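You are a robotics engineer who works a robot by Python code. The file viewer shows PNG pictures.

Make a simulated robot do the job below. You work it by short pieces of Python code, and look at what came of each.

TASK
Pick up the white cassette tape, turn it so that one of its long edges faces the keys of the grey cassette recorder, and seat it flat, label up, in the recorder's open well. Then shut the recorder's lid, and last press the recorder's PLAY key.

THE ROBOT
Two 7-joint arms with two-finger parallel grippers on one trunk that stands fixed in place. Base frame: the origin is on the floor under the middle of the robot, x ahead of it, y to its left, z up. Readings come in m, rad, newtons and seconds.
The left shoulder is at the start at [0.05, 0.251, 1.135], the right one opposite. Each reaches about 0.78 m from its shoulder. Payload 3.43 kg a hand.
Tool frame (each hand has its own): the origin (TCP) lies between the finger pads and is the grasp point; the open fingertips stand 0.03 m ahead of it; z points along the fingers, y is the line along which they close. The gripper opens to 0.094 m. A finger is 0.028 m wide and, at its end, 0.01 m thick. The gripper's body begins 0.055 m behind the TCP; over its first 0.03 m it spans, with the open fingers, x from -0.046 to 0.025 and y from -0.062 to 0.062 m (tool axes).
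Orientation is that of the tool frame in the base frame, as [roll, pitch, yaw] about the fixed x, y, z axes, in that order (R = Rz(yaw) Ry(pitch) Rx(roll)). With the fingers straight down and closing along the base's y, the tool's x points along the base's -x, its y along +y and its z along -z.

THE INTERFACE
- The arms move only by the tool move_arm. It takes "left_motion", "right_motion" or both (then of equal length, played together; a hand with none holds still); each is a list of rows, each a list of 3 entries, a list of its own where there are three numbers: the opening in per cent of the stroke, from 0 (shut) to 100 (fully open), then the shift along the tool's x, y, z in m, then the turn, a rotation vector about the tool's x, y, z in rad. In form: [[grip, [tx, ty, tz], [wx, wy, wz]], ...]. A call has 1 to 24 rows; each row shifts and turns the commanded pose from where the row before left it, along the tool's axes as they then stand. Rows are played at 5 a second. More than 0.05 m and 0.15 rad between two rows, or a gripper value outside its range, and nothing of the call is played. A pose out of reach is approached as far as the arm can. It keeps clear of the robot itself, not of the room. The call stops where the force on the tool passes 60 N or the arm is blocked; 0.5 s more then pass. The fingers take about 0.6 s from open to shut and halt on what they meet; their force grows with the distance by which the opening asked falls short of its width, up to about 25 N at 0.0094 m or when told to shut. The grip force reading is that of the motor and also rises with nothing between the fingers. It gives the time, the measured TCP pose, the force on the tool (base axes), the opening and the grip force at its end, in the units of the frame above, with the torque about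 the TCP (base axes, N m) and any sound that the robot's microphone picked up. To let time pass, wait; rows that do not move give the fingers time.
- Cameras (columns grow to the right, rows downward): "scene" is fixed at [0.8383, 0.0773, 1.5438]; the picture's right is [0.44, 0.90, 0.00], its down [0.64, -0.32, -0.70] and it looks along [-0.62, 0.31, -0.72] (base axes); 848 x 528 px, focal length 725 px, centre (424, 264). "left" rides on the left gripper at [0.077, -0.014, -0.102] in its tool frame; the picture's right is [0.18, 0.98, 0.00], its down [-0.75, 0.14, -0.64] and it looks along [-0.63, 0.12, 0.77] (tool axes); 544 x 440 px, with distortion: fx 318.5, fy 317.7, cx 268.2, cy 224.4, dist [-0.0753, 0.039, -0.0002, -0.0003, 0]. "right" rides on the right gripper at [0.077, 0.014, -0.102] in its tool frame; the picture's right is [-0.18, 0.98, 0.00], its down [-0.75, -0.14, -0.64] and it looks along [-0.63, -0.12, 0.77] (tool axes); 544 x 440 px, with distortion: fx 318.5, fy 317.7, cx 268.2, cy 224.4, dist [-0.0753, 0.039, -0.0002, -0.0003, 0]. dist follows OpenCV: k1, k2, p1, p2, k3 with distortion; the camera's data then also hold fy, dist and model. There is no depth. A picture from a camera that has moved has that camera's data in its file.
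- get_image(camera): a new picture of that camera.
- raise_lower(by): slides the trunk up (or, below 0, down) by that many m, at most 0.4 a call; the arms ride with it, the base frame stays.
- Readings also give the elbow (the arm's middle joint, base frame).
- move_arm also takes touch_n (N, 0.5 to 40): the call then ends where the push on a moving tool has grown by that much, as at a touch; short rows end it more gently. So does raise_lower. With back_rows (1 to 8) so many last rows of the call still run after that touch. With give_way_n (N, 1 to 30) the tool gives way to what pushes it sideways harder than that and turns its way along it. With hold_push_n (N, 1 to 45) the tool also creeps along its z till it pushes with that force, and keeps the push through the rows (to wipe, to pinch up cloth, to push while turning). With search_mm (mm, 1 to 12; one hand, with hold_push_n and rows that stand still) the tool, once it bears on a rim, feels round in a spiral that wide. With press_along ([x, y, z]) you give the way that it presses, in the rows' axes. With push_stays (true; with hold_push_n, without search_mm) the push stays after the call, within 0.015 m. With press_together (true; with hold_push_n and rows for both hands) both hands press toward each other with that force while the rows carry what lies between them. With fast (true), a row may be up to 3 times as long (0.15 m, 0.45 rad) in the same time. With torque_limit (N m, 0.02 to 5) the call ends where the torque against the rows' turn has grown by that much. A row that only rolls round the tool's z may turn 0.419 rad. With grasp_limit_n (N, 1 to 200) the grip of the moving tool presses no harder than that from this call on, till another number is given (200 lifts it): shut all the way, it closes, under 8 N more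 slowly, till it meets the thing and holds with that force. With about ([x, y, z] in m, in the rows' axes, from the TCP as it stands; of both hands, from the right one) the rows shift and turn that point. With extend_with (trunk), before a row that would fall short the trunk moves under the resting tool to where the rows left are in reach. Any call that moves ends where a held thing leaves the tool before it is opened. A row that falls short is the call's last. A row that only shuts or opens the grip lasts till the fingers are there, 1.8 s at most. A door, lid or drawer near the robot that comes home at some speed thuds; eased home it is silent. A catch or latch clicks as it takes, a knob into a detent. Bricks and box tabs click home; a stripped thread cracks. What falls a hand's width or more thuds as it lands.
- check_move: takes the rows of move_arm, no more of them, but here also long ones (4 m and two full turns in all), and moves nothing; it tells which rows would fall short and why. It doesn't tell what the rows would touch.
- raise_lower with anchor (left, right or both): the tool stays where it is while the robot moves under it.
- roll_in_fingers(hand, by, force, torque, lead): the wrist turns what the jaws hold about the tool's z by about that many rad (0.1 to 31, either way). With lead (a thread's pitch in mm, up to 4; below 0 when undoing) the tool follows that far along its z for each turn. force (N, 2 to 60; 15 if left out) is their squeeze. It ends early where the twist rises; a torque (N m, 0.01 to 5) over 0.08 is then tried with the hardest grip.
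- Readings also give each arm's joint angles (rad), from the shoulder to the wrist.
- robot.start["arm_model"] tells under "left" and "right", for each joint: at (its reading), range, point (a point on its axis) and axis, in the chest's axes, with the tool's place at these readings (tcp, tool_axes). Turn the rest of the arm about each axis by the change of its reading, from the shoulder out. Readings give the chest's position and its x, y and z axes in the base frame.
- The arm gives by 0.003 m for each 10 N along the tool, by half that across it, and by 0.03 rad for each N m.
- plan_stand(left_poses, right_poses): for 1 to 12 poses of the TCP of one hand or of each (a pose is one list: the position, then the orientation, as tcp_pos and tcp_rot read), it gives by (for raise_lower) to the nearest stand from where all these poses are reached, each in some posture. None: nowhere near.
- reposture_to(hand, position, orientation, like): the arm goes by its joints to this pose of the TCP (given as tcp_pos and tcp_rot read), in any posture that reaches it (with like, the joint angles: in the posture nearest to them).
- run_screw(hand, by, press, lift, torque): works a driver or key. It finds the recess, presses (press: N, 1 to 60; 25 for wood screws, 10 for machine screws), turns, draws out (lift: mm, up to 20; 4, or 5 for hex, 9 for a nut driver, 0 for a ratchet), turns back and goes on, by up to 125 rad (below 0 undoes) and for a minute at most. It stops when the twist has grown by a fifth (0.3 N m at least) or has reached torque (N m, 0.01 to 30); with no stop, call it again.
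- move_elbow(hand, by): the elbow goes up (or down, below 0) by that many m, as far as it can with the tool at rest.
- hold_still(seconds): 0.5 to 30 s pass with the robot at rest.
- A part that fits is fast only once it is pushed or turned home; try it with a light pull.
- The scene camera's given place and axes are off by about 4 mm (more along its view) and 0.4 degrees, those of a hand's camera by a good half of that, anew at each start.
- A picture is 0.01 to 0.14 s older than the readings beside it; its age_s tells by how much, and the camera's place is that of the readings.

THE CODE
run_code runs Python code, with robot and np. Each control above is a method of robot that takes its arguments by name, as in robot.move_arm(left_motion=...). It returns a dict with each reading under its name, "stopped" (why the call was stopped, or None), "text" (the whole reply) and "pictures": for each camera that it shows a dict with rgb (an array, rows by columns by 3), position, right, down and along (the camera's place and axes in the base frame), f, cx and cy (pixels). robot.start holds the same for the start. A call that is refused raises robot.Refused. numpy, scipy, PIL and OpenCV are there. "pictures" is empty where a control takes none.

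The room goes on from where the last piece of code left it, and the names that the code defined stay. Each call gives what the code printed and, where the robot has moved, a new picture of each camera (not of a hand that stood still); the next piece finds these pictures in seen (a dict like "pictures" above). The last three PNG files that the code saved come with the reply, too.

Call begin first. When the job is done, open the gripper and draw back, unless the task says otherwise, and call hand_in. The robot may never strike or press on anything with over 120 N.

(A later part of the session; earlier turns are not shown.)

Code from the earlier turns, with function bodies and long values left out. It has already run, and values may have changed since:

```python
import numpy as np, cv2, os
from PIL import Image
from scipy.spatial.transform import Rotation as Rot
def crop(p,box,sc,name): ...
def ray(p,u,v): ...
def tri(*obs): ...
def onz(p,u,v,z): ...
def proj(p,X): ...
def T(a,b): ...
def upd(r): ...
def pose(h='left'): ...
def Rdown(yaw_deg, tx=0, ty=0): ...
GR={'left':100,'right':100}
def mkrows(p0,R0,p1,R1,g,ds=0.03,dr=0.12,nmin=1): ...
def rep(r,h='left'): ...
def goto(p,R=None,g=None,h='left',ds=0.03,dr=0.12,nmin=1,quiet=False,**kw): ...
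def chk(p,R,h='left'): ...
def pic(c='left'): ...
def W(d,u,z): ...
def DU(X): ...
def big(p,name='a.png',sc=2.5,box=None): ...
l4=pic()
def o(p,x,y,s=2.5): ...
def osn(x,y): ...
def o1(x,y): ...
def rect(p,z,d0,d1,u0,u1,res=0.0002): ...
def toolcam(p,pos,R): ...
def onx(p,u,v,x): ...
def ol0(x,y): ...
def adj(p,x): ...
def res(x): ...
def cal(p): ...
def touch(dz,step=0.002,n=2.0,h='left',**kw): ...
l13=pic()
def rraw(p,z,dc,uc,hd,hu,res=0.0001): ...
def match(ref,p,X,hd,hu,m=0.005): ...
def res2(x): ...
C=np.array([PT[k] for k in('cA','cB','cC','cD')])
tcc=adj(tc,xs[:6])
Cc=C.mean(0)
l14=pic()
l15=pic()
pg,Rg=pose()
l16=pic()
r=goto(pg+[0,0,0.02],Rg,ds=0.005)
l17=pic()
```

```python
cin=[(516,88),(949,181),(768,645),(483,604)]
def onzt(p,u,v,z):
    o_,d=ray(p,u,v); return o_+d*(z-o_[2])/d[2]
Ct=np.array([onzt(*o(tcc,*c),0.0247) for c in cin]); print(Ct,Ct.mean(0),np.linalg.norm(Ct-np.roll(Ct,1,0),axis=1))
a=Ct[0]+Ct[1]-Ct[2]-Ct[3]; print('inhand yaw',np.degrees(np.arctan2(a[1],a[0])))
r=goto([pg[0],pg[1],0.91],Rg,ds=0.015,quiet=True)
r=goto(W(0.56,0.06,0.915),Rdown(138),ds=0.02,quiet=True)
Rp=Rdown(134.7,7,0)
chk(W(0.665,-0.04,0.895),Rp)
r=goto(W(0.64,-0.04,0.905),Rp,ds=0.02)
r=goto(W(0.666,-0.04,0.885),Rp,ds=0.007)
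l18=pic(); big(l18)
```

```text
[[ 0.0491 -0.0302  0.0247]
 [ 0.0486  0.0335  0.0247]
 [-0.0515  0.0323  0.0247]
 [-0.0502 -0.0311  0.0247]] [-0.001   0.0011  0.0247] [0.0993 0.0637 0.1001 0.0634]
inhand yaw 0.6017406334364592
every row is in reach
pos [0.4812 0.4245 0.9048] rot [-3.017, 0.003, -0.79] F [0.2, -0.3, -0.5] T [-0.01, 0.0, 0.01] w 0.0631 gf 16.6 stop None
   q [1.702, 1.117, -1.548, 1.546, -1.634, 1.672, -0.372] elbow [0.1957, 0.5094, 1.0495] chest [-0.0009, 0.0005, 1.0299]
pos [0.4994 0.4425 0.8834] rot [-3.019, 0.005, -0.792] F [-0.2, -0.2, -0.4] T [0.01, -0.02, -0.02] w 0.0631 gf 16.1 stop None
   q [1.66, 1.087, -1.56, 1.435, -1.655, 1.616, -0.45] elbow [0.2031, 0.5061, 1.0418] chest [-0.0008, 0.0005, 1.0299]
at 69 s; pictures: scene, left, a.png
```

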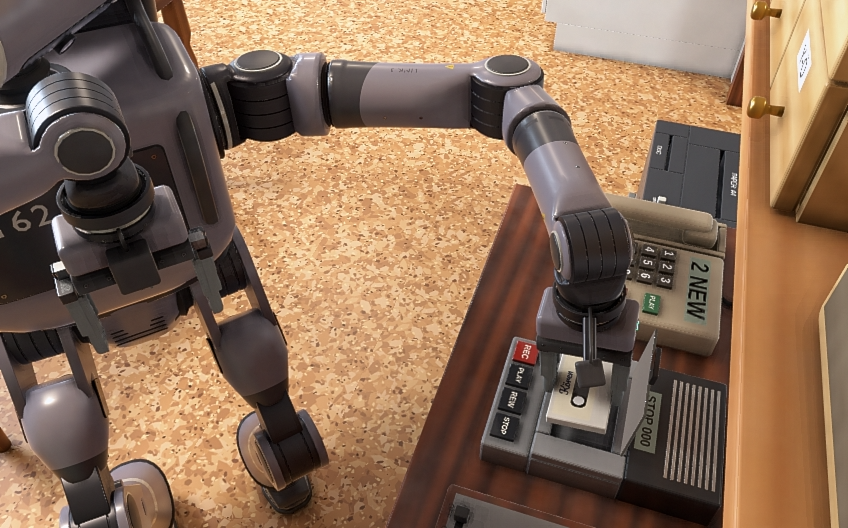

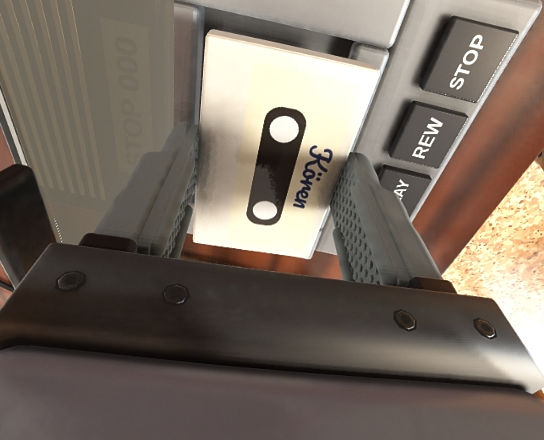

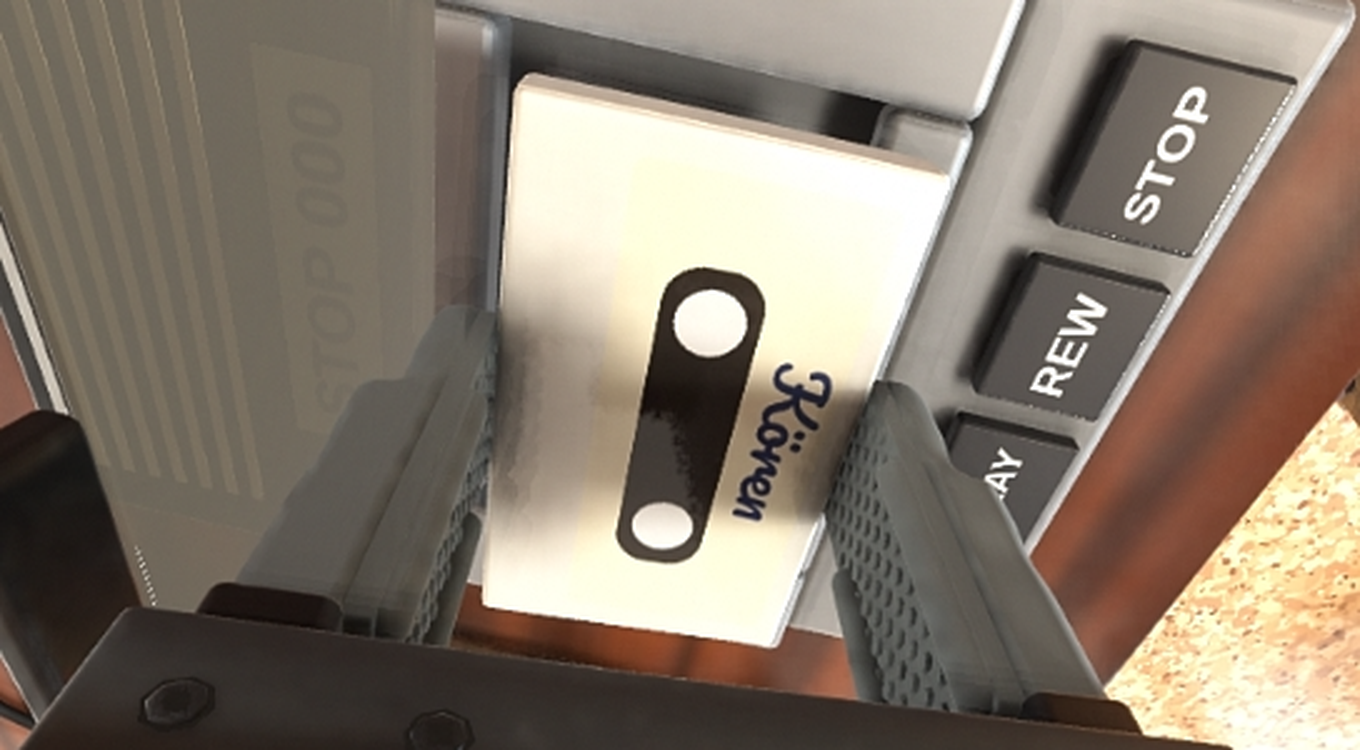

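```python
cy=np.radians(0.6); Rc=Rot.from_euler('z',cy).as_matrix(); cb=np.array([-0.0008,0.0011,0.0367])
Bt=np.array([cb+Rc@np.array([sx*0.0501,sy*0.032,0]) for sx,sy in[(1,-1),(1,1),(-1,1),(-1,-1)]])
def foot(p,name='b.png'):
    P,R=pose(); B=np.array([DU(P+R@b) for b in Bt]); print('bottom corners',B,'mid',B.mean(0))
    d0,d1,u0,u1,res_=0.58,0.74,-0.125,0.03,0.000125
    im=rect(cal(p),0.830,d0,d1,u0,u1,res_)
    cv2.polylines(im,[np.array([[(u1-b[1])/res_,(d1-b[0])/res_] for b in B]).round().astype(np.int32)],True,(255,0,0),1)
    Image.fromarray(im).save(name)
Rp=Rdown(135.3,7,0)
def tgt(d,u,z): return W(d,u,z)-Rp@cb
r=goto(tgt(0.6772,-0.0405,0.838),Rp,ds=0.003,touch_n=3)
l19=pic(); big(l19); foot(l19)
```

```text
pos [0.5044 0.4485 0.8752] rot [-3.026, -0.004, -0.784] F [-0.2, -0.2, -1.0] T [0.01, -0.01, 0.02] w 0.0631 gf 16.9 stop None
   q [1.639, 1.077, -1.562, 1.393, -1.653, 1.588, -0.469] elbow [0.2085, 0.5023, 1.0411] chest [-0.0009, 0.0005, 1.0299]
bottom corners [[ 0.7083 -0.0892  0.8424]
 [ 0.6447 -0.0887  0.8351]
 [ 0.6456  0.0115  0.8348]
 [ 0.7092  0.011   0.8422]] mid [ 0.6769 -0.0389  0.8386]
at 71 s; pictures: scene, left, a.png, b.png
```

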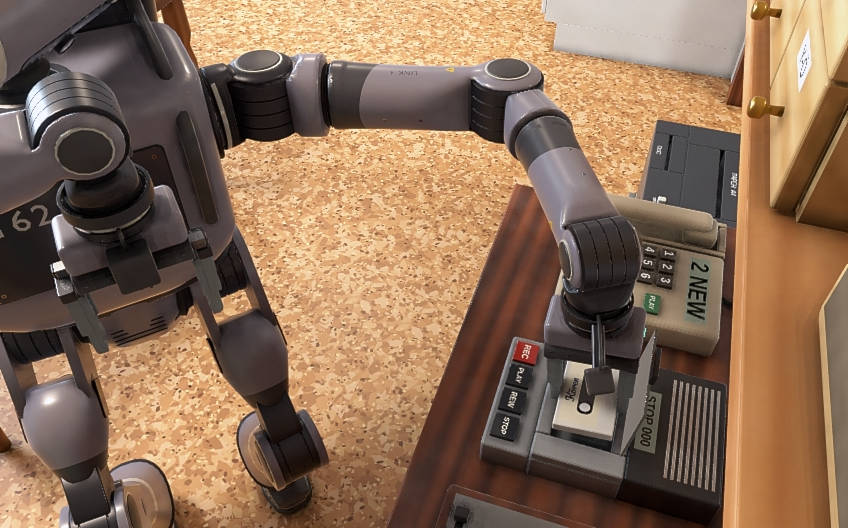

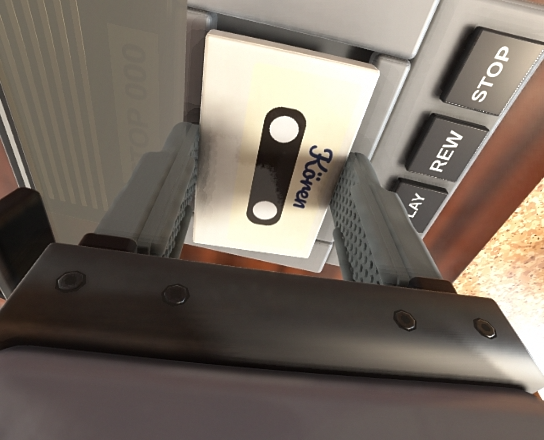

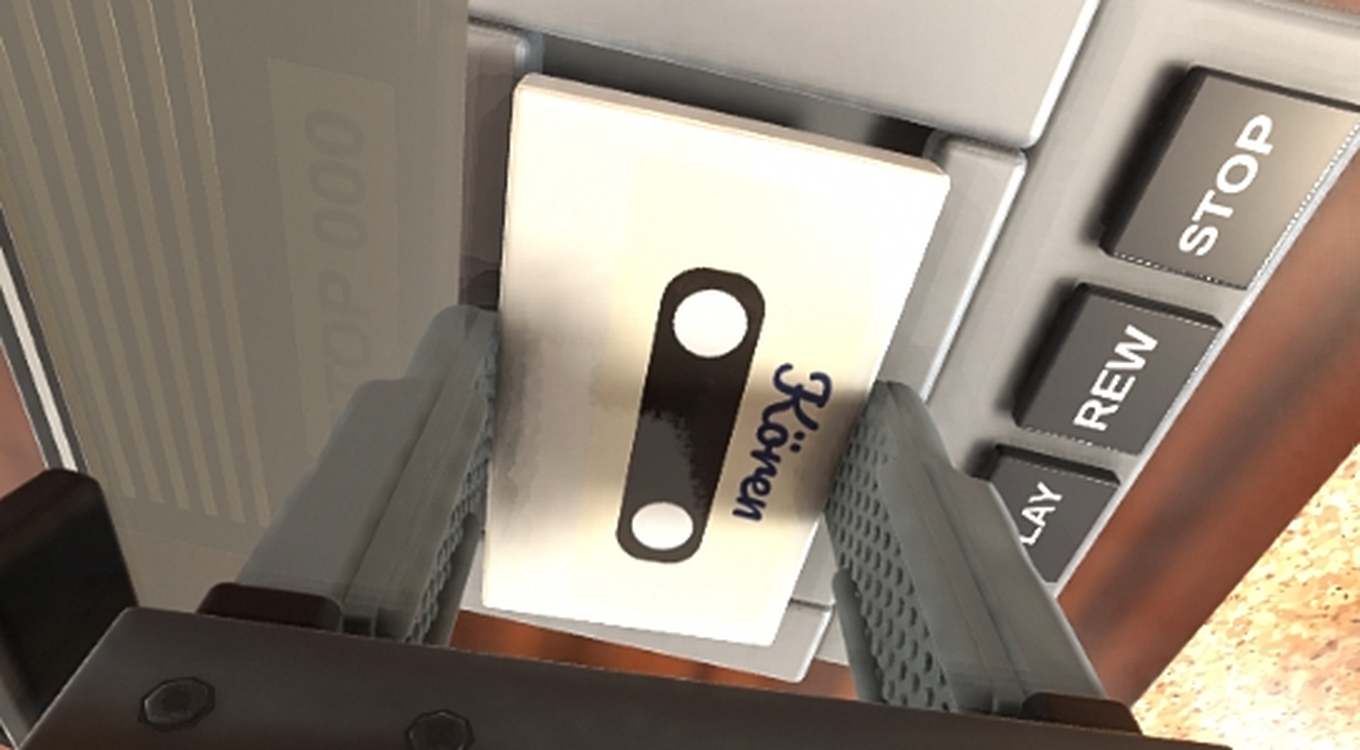

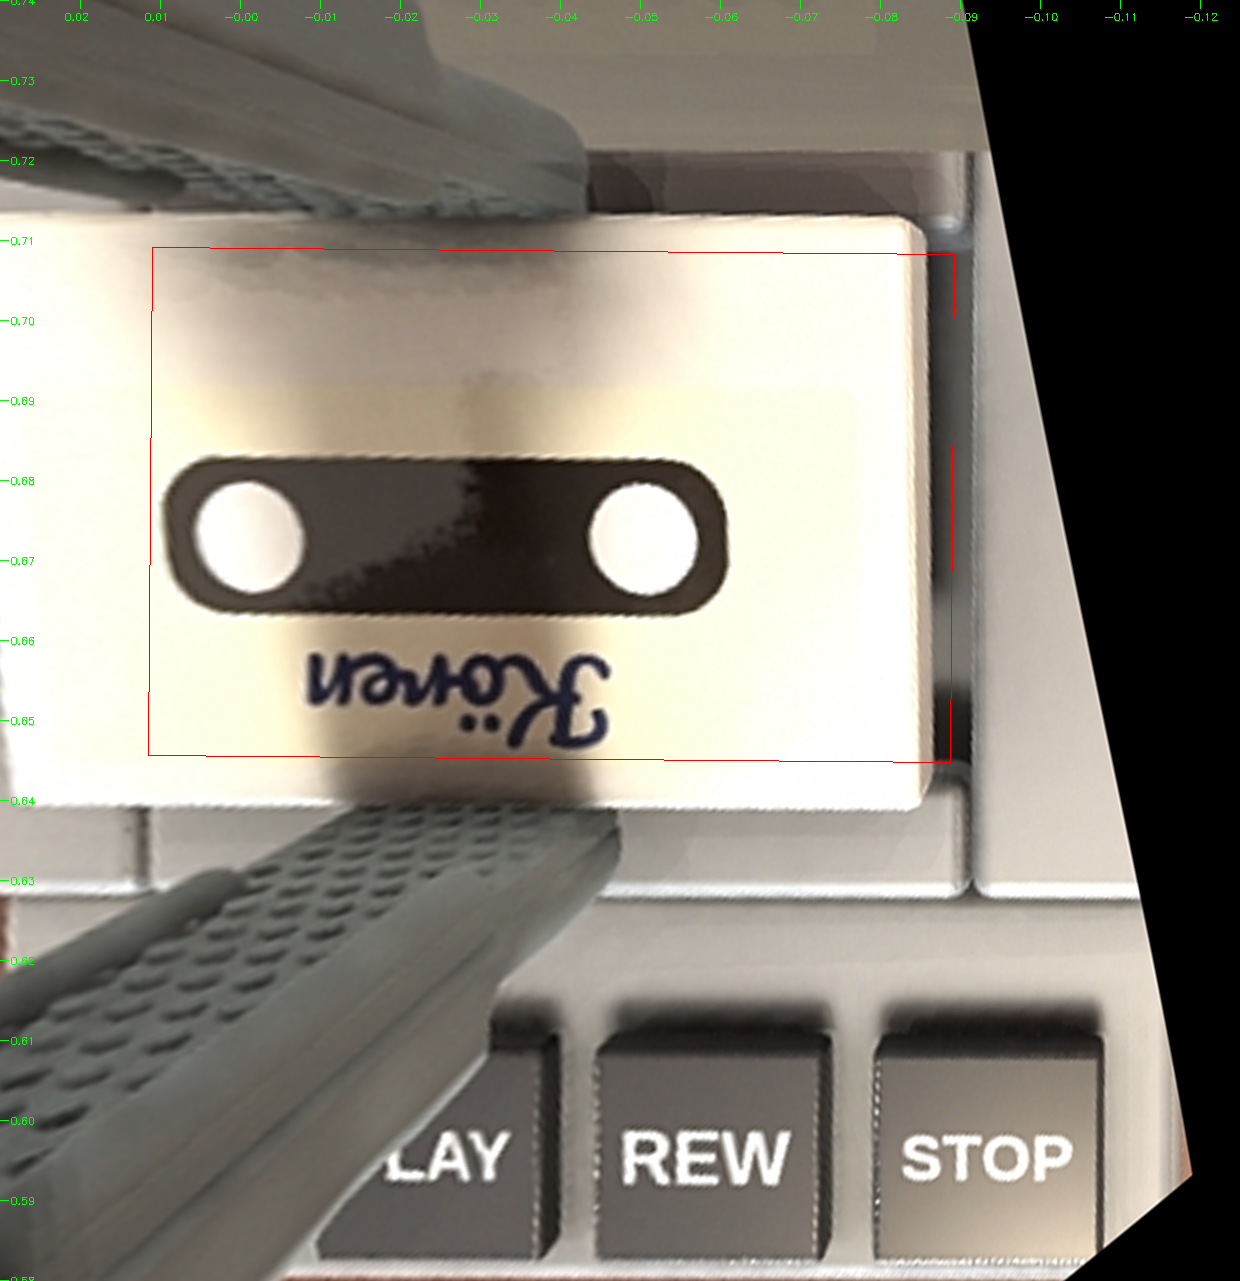

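```python
P,R=pose()
r=goto(P+W(0.001,-0.0008,-0.003),R,nmin=3,touch_n=3)
l20=pic(); foot(l20,'a.png')
r=touch(0.012,0.001,n=3)
l21=pic(); foot(l21,'b.png'); big(l21,'c.png')
```

```text
pos [0.5039 0.4474 0.8726] rot [-3.026, -0.004, -0.782] F [-0.1, 0.5, 0.0] T [-0.04, -0.03, 0.02] w 0.0631 gf 16.8 stop None
   q [1.634, 1.073, -1.562, 1.389, -1.655, 1.581, -0.469] elbow [0.2096, 0.5039, 1.0381] chest [-0.0009, 0.0005, 1.0299]
bottom corners [[ 0.7072 -0.0896  0.8398]
 [ 0.6437 -0.0892  0.8325]
 [ 0.6444  0.011   0.8322]
 [ 0.7079  0.0106  0.8396]] mid [ 0.6758 -0.0393  0.836 ]
pos [0.5052 0.4488 0.8651] rot [-3.026, -0.004, -0.784] F [0.5, 0.6, -0.1] T [0.03, -0.01, -0.01] w 0.0631 gf 16.5 stop stopped in row 10 (left hand): the force on the tool changed by as much as was asked; the commanded pose now lies on the row's line, as far along as the tool got
   q [1.616, 1.073, -1.566, 1.386, -1.658, 1.564, -0.471] elbow [0.2097, 0.5032, 1.0378] chest [-0.0009, 0.0005, 1.0299]
bottom corners [[ 0.7091 -0.0896  0.8323]
 [ 0.6455 -0.089   0.825 ]
 [ 0.6464  0.0112  0.8247]
 [ 0.71    0.0106  0.8321]] mid [ 0.6777 -0.0392  0.8285]
at 74 s; pictures: scene, left, a.png, b.png, c.png
```

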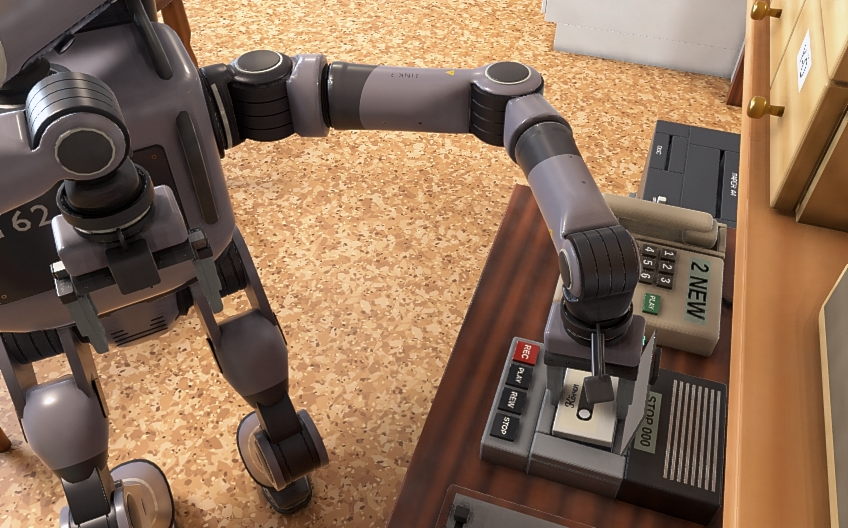

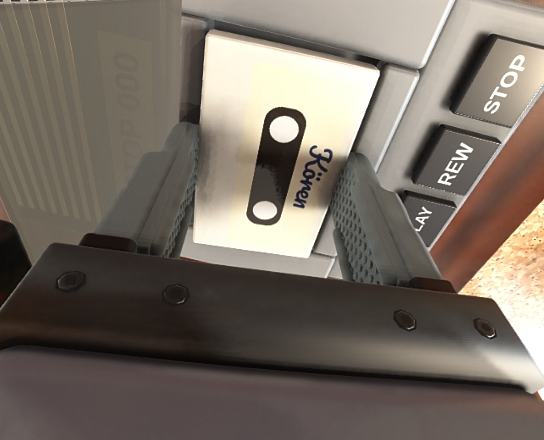

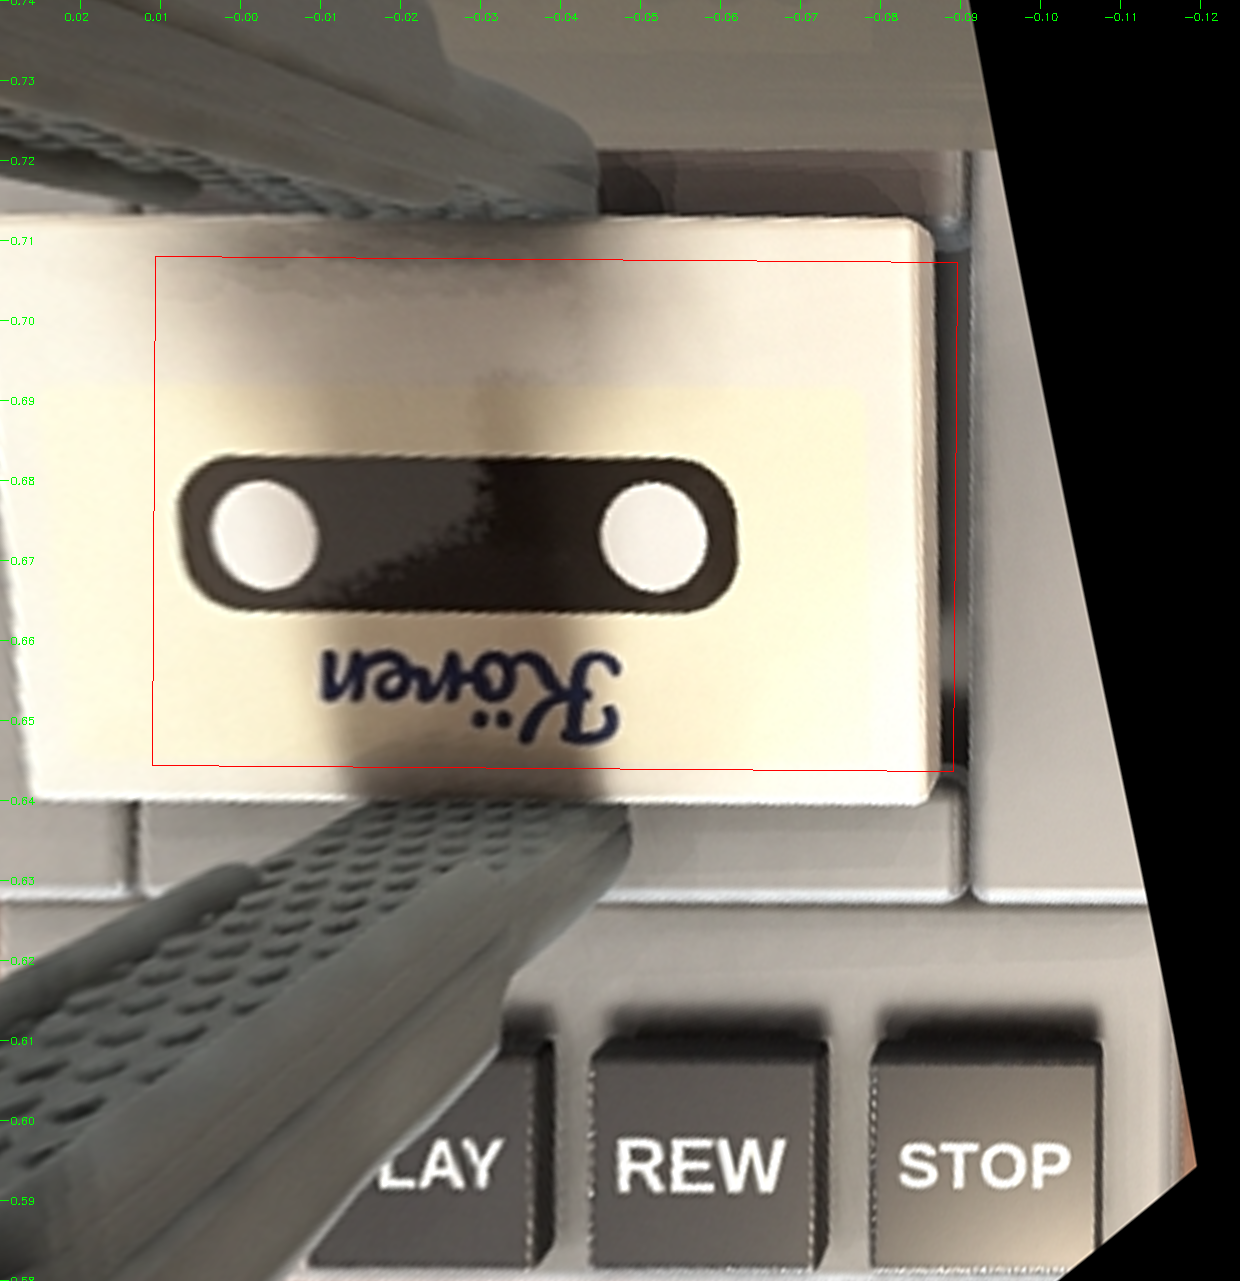

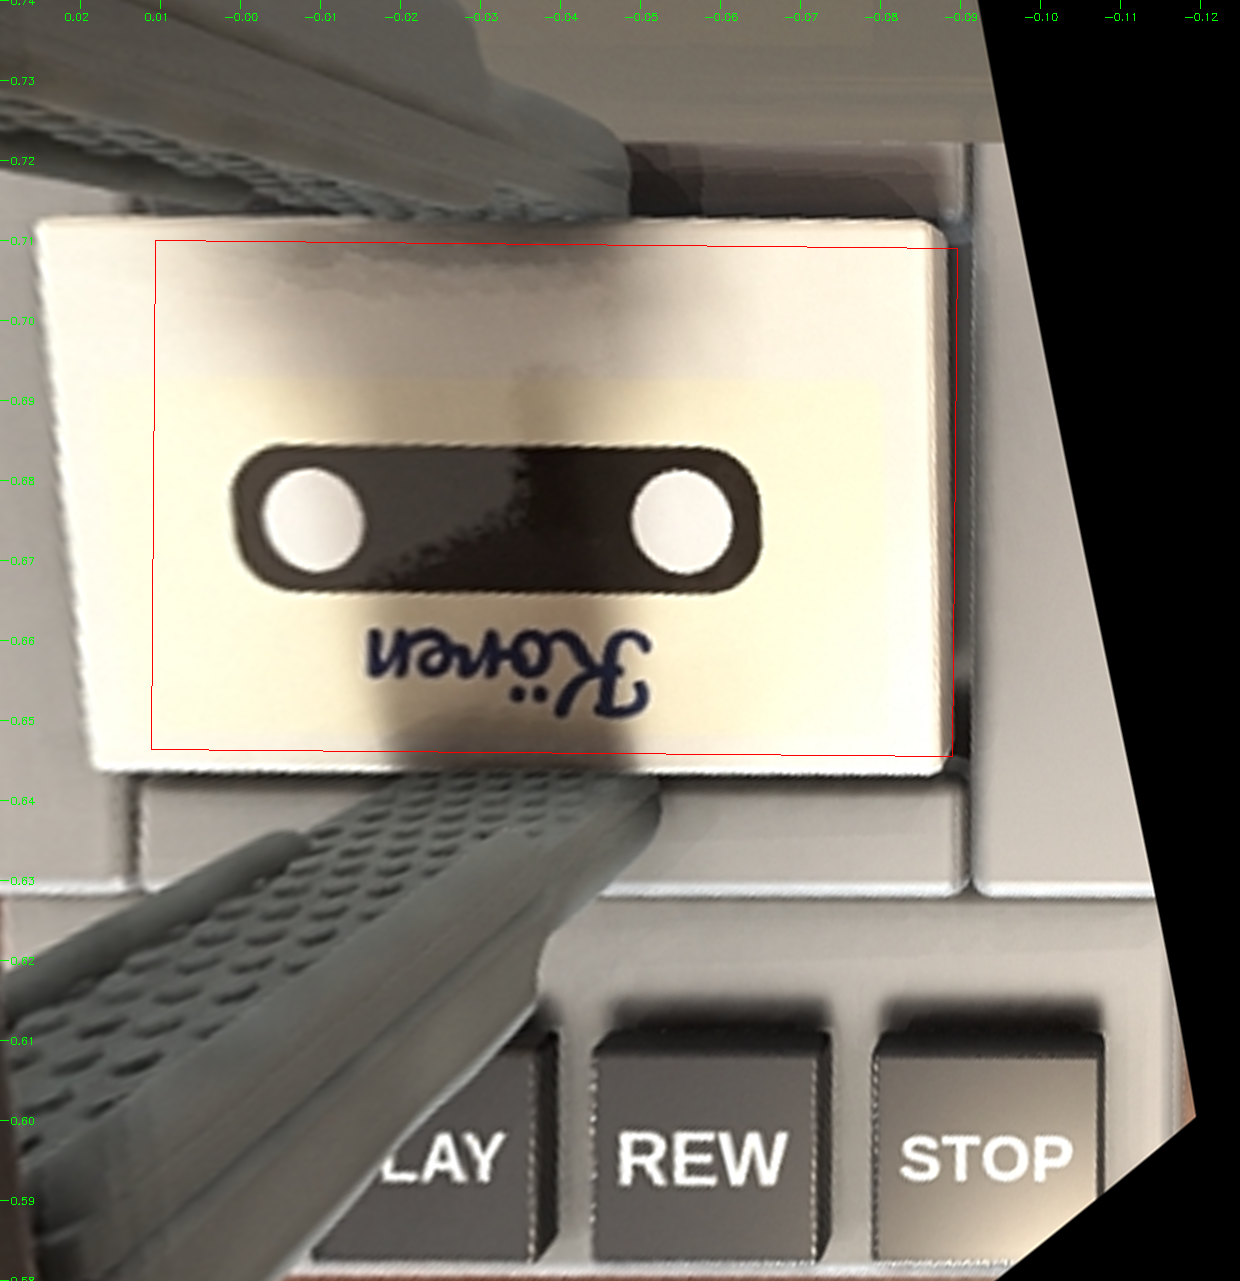

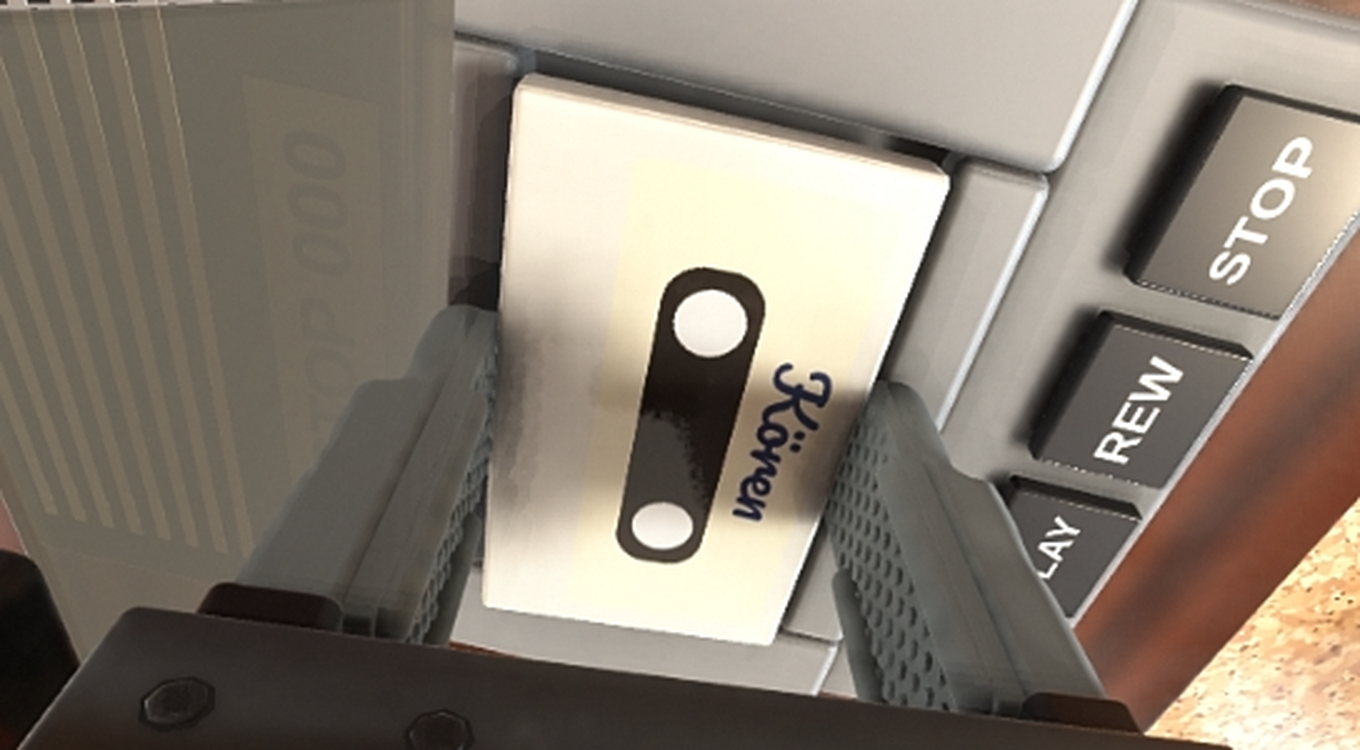

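```python
r=upd(robot.move_arm(left_motion=[[0,[0,0,0],[-0.009,0,0]]]*5,about=[0,0.035,0.03],touch_n=4)); rep(r)
l22=pic(); foot(l22,'a.png')
```

```text
pos [0.5069 0.4484 0.8633] rot [-3.074, -0.01, -0.782] F [-0.3, 0.1, -0.1] T [-0.03, -0.01, -0.01] w 0.0631 gf 16.7 stop None
   q [1.609, 1.058, -1.557, 1.332, -1.618, 1.578, -0.508] elbow [0.2148, 0.4981, 1.0388] chest [-0.0008, 0.0006, 1.0299]
bottom corners [[ 0.7085 -0.0912  0.8292]
 [ 0.6446 -0.0908  0.8249]
 [ 0.6453  0.0094  0.824 ]
 [ 0.7092  0.009   0.8283]] mid [ 0.6769 -0.0409  0.8266]
at 75 s; pictures: scene, a.png
```

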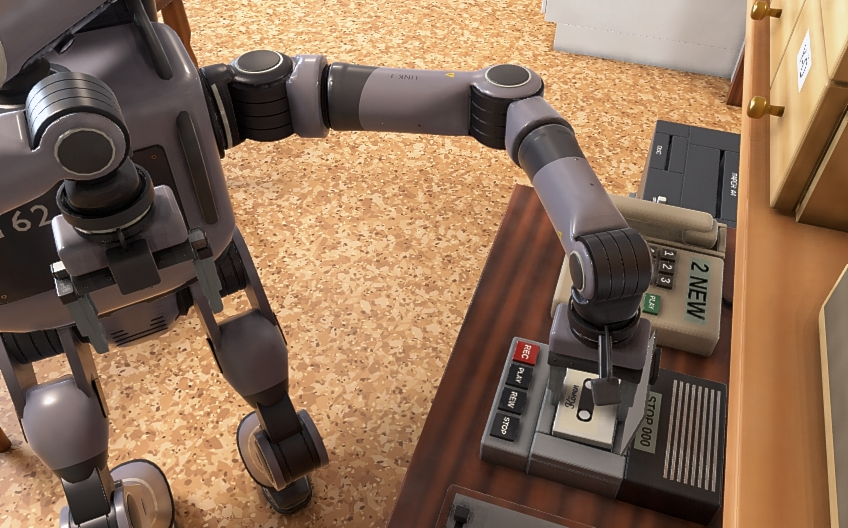

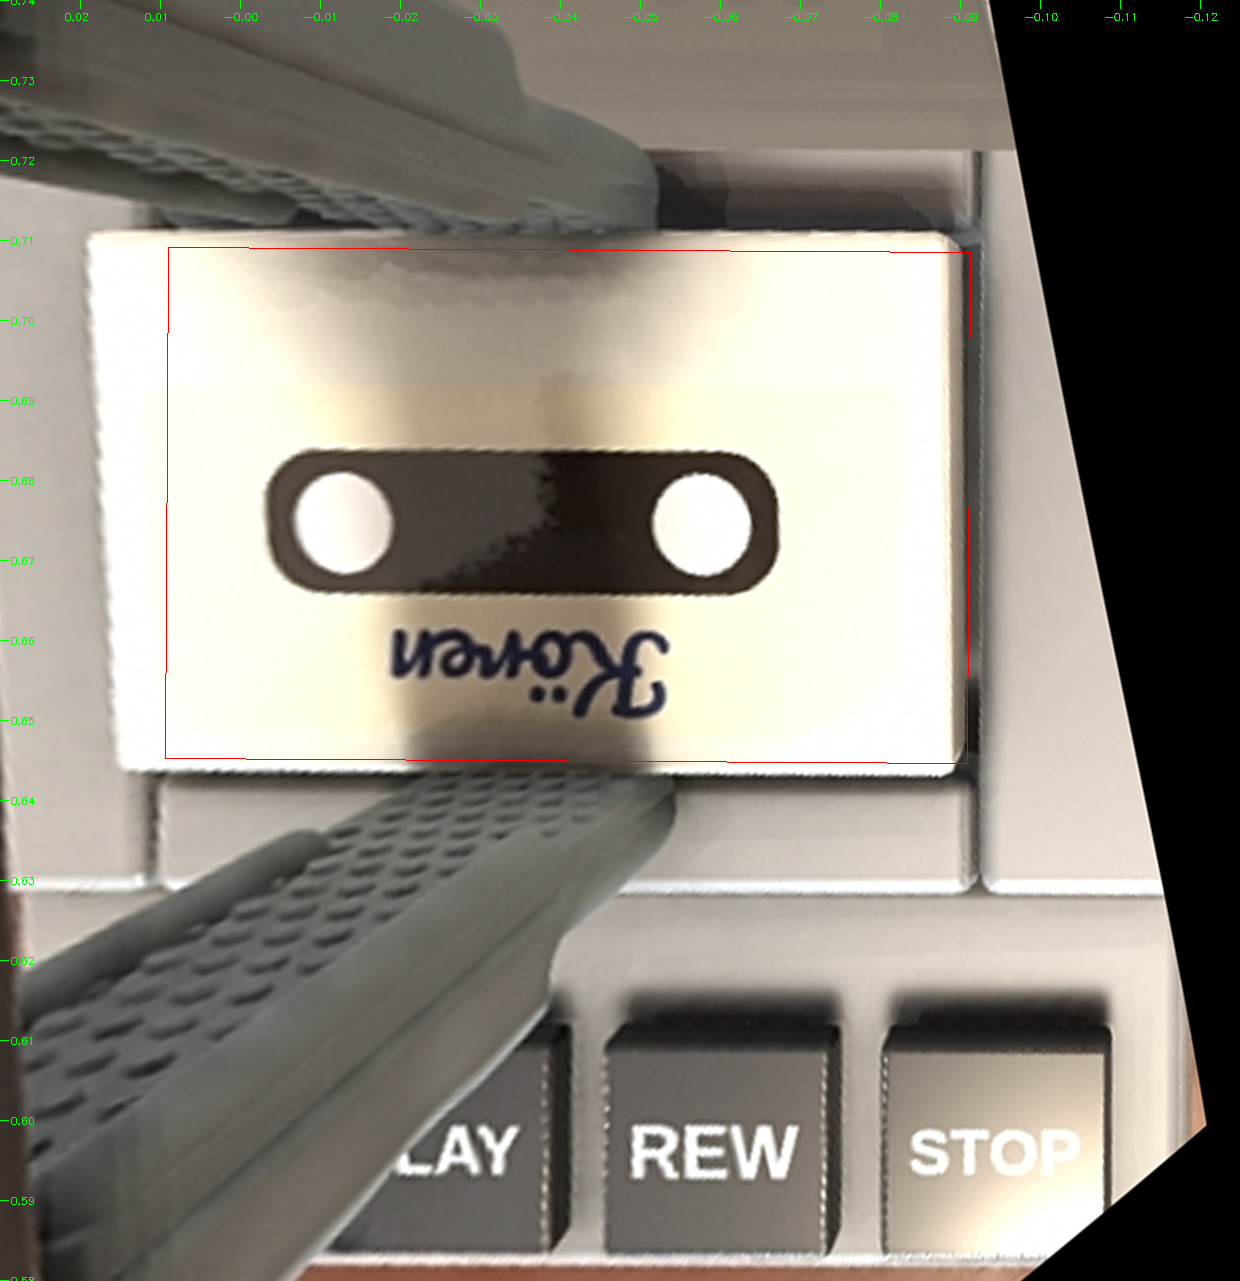

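```python
GR['left']=72
r=upd(robot.move_arm(left_motion=[[72,[0,0,0],[0,0,0]]]*3)); rep(r)
l23=pic(); big(l23,'a.png')
P,R=pose()
r=goto(P+W(-0.003,0,0.012),R,ds=0.004,touch_n=4)
r=goto(P+W(-0.02,0,0.05),R,ds=0.01)
l24=pic(); big(l24,'b.png')
Image.fromarray(rect(cal(l24),0.829,0.61,0.74,-0.115,0.035,0.000125)).save('c.png')
```

```text
pos [0.5067 0.4493 0.8636] rot [-3.074, -0.01, -0.784] F [-1.1, -2.1, 0.0] T [0.01, 0.03, -0.03] w 0.068 gf 0.0 stop None
   q [1.609, 1.058, -1.557, 1.333, -1.618, 1.58, -0.506] elbow [0.2148, 0.4981, 1.0388] chest [-0.001, 0.0004, 1.0299]
pos [0.5043 0.4469 0.8757] rot [-3.072, -0.01, -0.782] F [-0.3, -0.1, 0.7] T [0.01, -0.02, 0.02] w 0.068 gf 0.1 stop None
   q [1.63, 1.061, -1.546, 1.344, -1.614, 1.609, -0.501] elbow [0.211, 0.4999, 1.0431] chest [-0.0009, 0.0005, 1.0299]
pos [0.4921 0.4353 0.9128] rot [-3.073, -0.005, -0.783] F [0.9, -0.2, -0.7] T [0.03, 0.02, -0.01] w 0.068 gf 0.0 stop None
   q [1.695, 1.07, -1.515, 1.408, -1.599, 1.71, -0.45] elbow [0.207, 0.5009, 1.0501] chest [-0.0009, 0.0005, 1.0299]
at 79 s; pictures: scene, left, a.png, b.png, c.png
```

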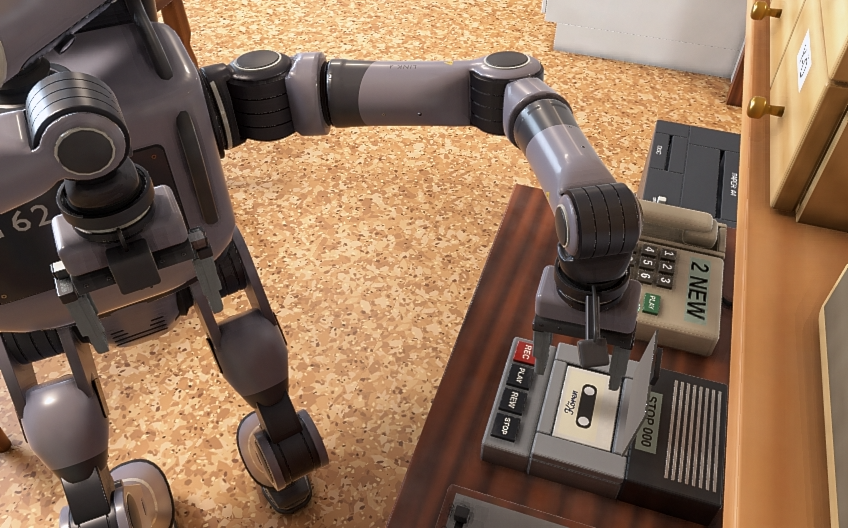

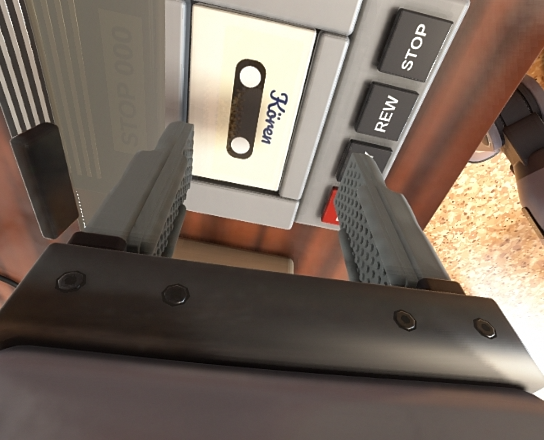

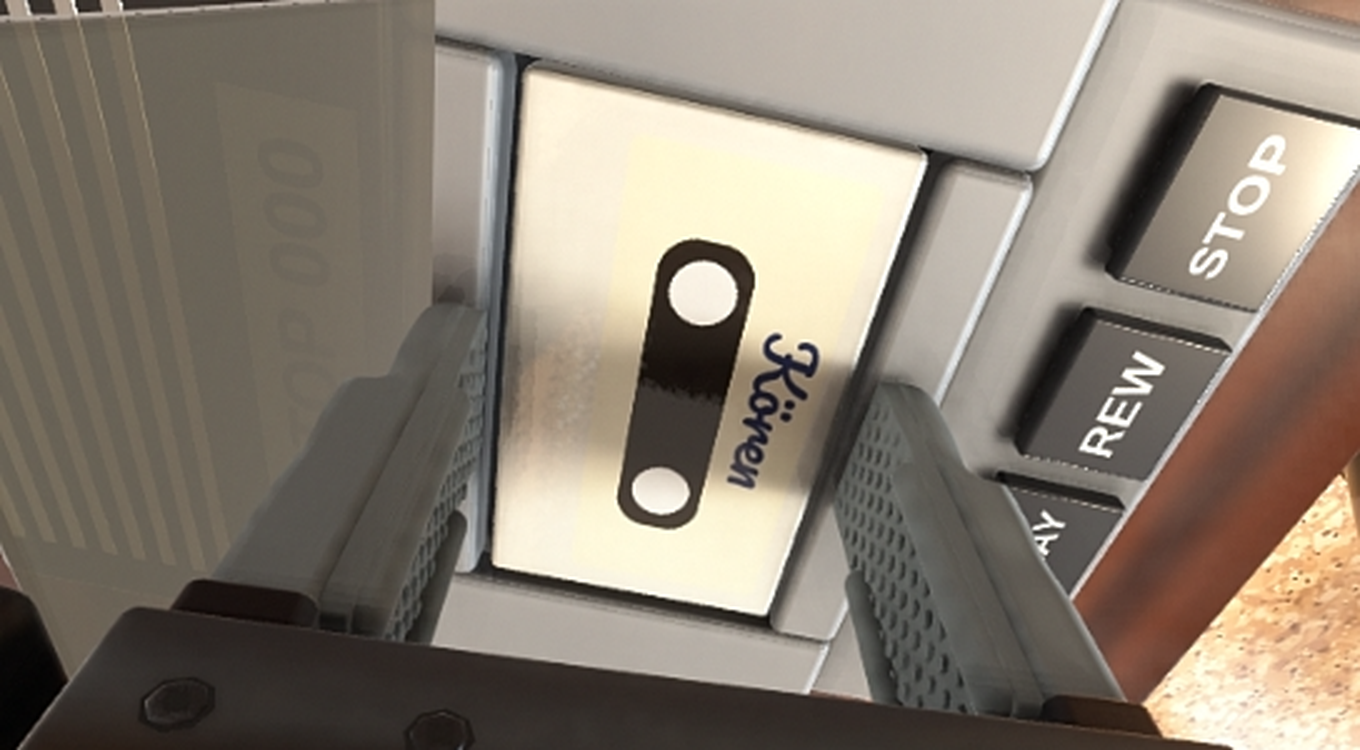

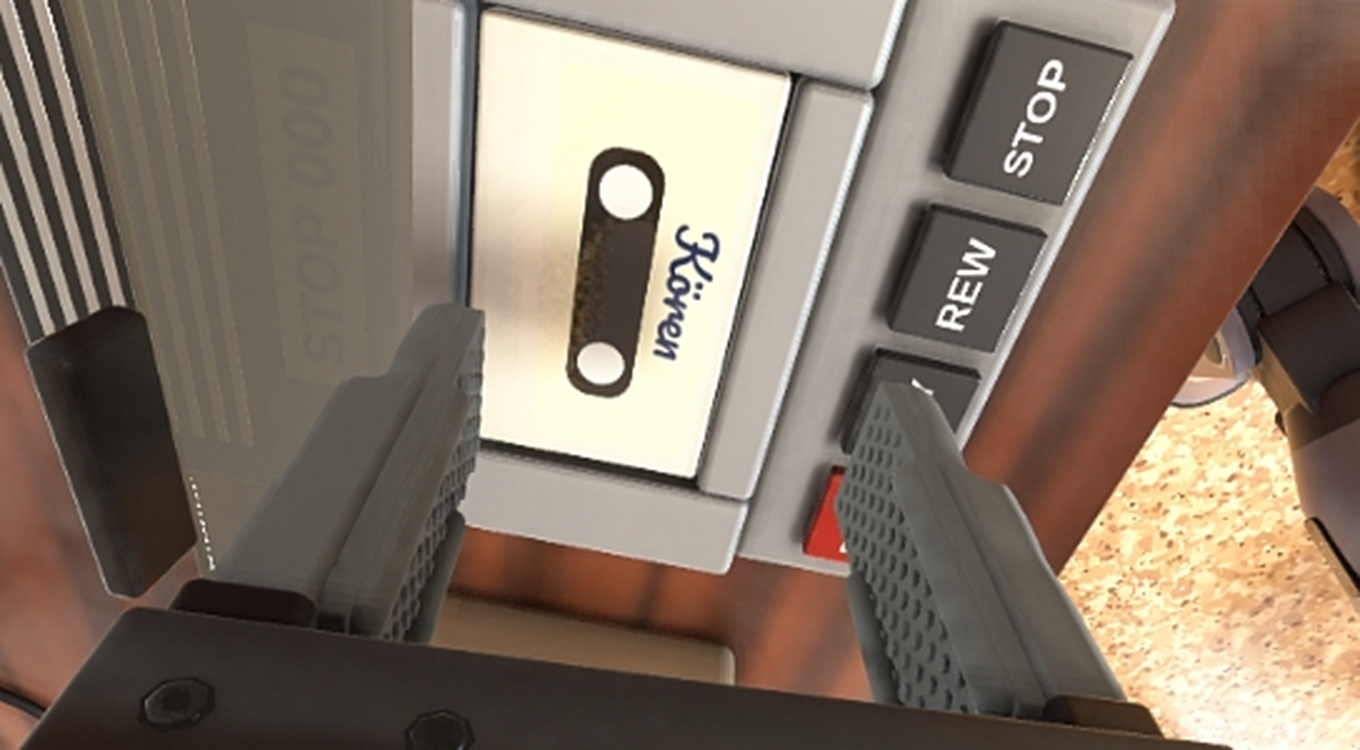

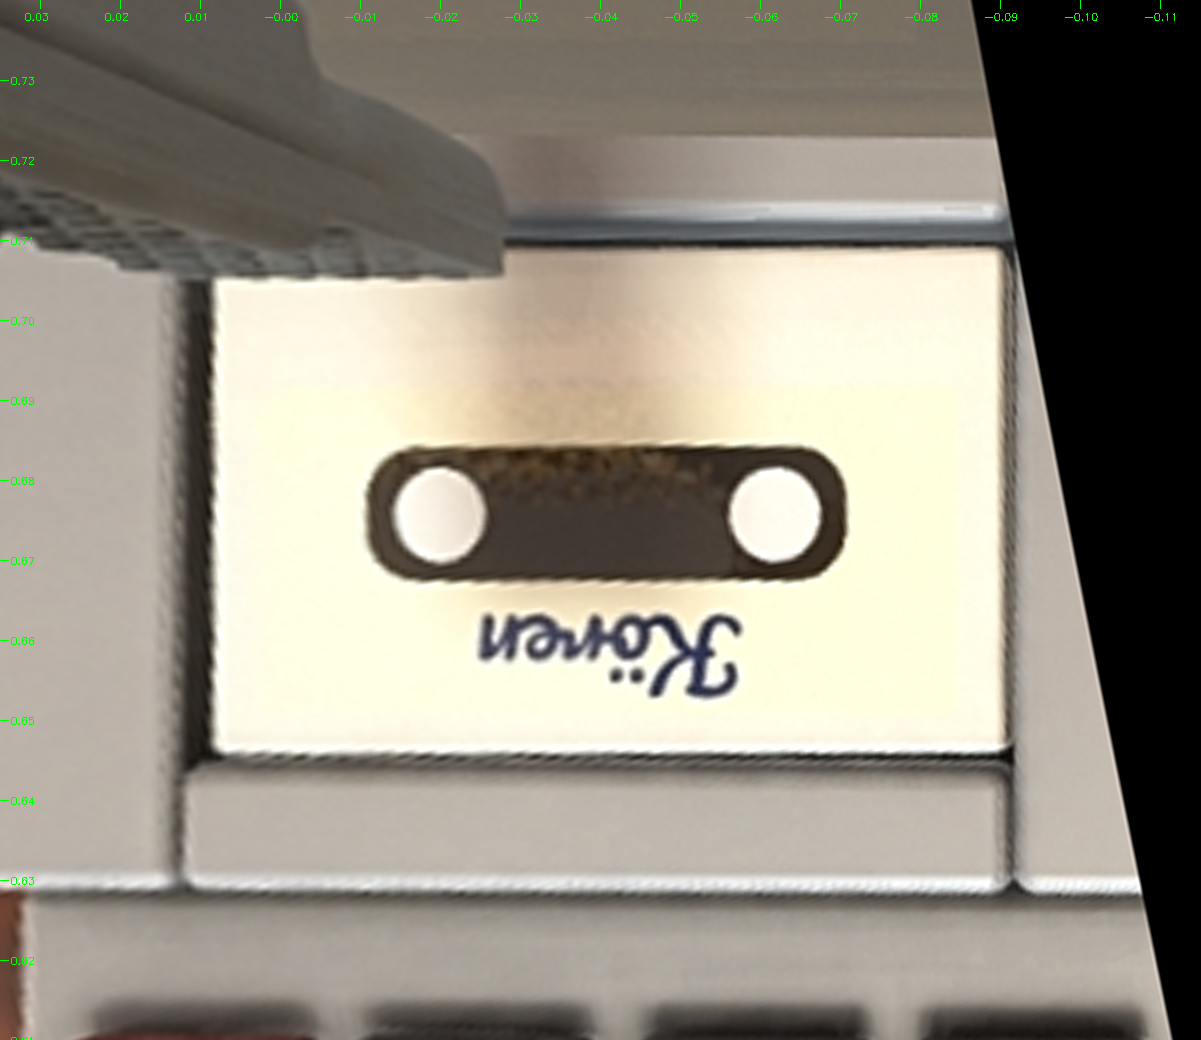

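```python
def ct(*obs):
    X,e=tri(*[(cal(p),u,v) for p,u,v in obs]); return DU(X),e
print('tab top-inner S',ct(o(l13,57,395),o(l24,28,345),o1(876,808),o(l4,172,392)))
print('tab low S',ct(o(l13,135,342),o(l24,105,307),o(l18,40,412),o(l4,212,358)))
print('tab low inner S',ct(o(l13,165,350),o(l24,137,313),o(l18,78,420),o(l4,232,365)))
print('tab top R',ct(o1(790,795),osn(660,535),o(l24,110,592)))
r=goto(W(0.64,-0.04,0.975),Rdown(135,25,0),g=0,ds=0.015)
Rl=Rdown(135,25,0); ref=np.array([0,0.008,0.028])
def lidp(a,rr=0.072): 
    a=np.radians(a); return W(0.7245-rr*np.cos(a),-0.04,0.834+rr*np.sin(a))-Rl@ref
print(DU(lidp(115)),DU(lidp(0)))
chk(lidp(115)+[0,0,0.055],Rl); 
l25=pic(); big(l25)
```

```text
tab top-inner S (array([ 0.7336, -0.0599,  0.9332]), [0.0004, 0.0008, 0.0005, 0.0009])
tab low S (array([ 0.7287, -0.0634,  0.9249]), [0.0003, 0.0014, 0.0006, 0.0007])
tab low inner S (array([ 0.7255, -0.0626,  0.9243]), [0.0002, 0.0011, 0.0008, 0.0009])
tab top R (array([ 0.7342, -0.0201,  0.9329]), [0.0006, 0.0007, 0.0011])
pos [0.4819 0.4247 0.9741] rot [-2.709, 0.002, -0.785] F [-0.5, 0.1, 1.2] T [0.01, -0.01, 0.0] w 0.0324 gf 0.1 stop None
   q [1.812, 1.136, -1.494, 1.733, -1.855, 1.751, -0.264] elbow [0.1887, 0.511, 1.0695] chest [-0.0008, 0.0006, 1.0299]
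[ 0.7503 -0.04    0.928 ] [ 0.6479 -0.04    0.8628]
every row is in reach
at 81 s; pictures: scene, left, a.png
```

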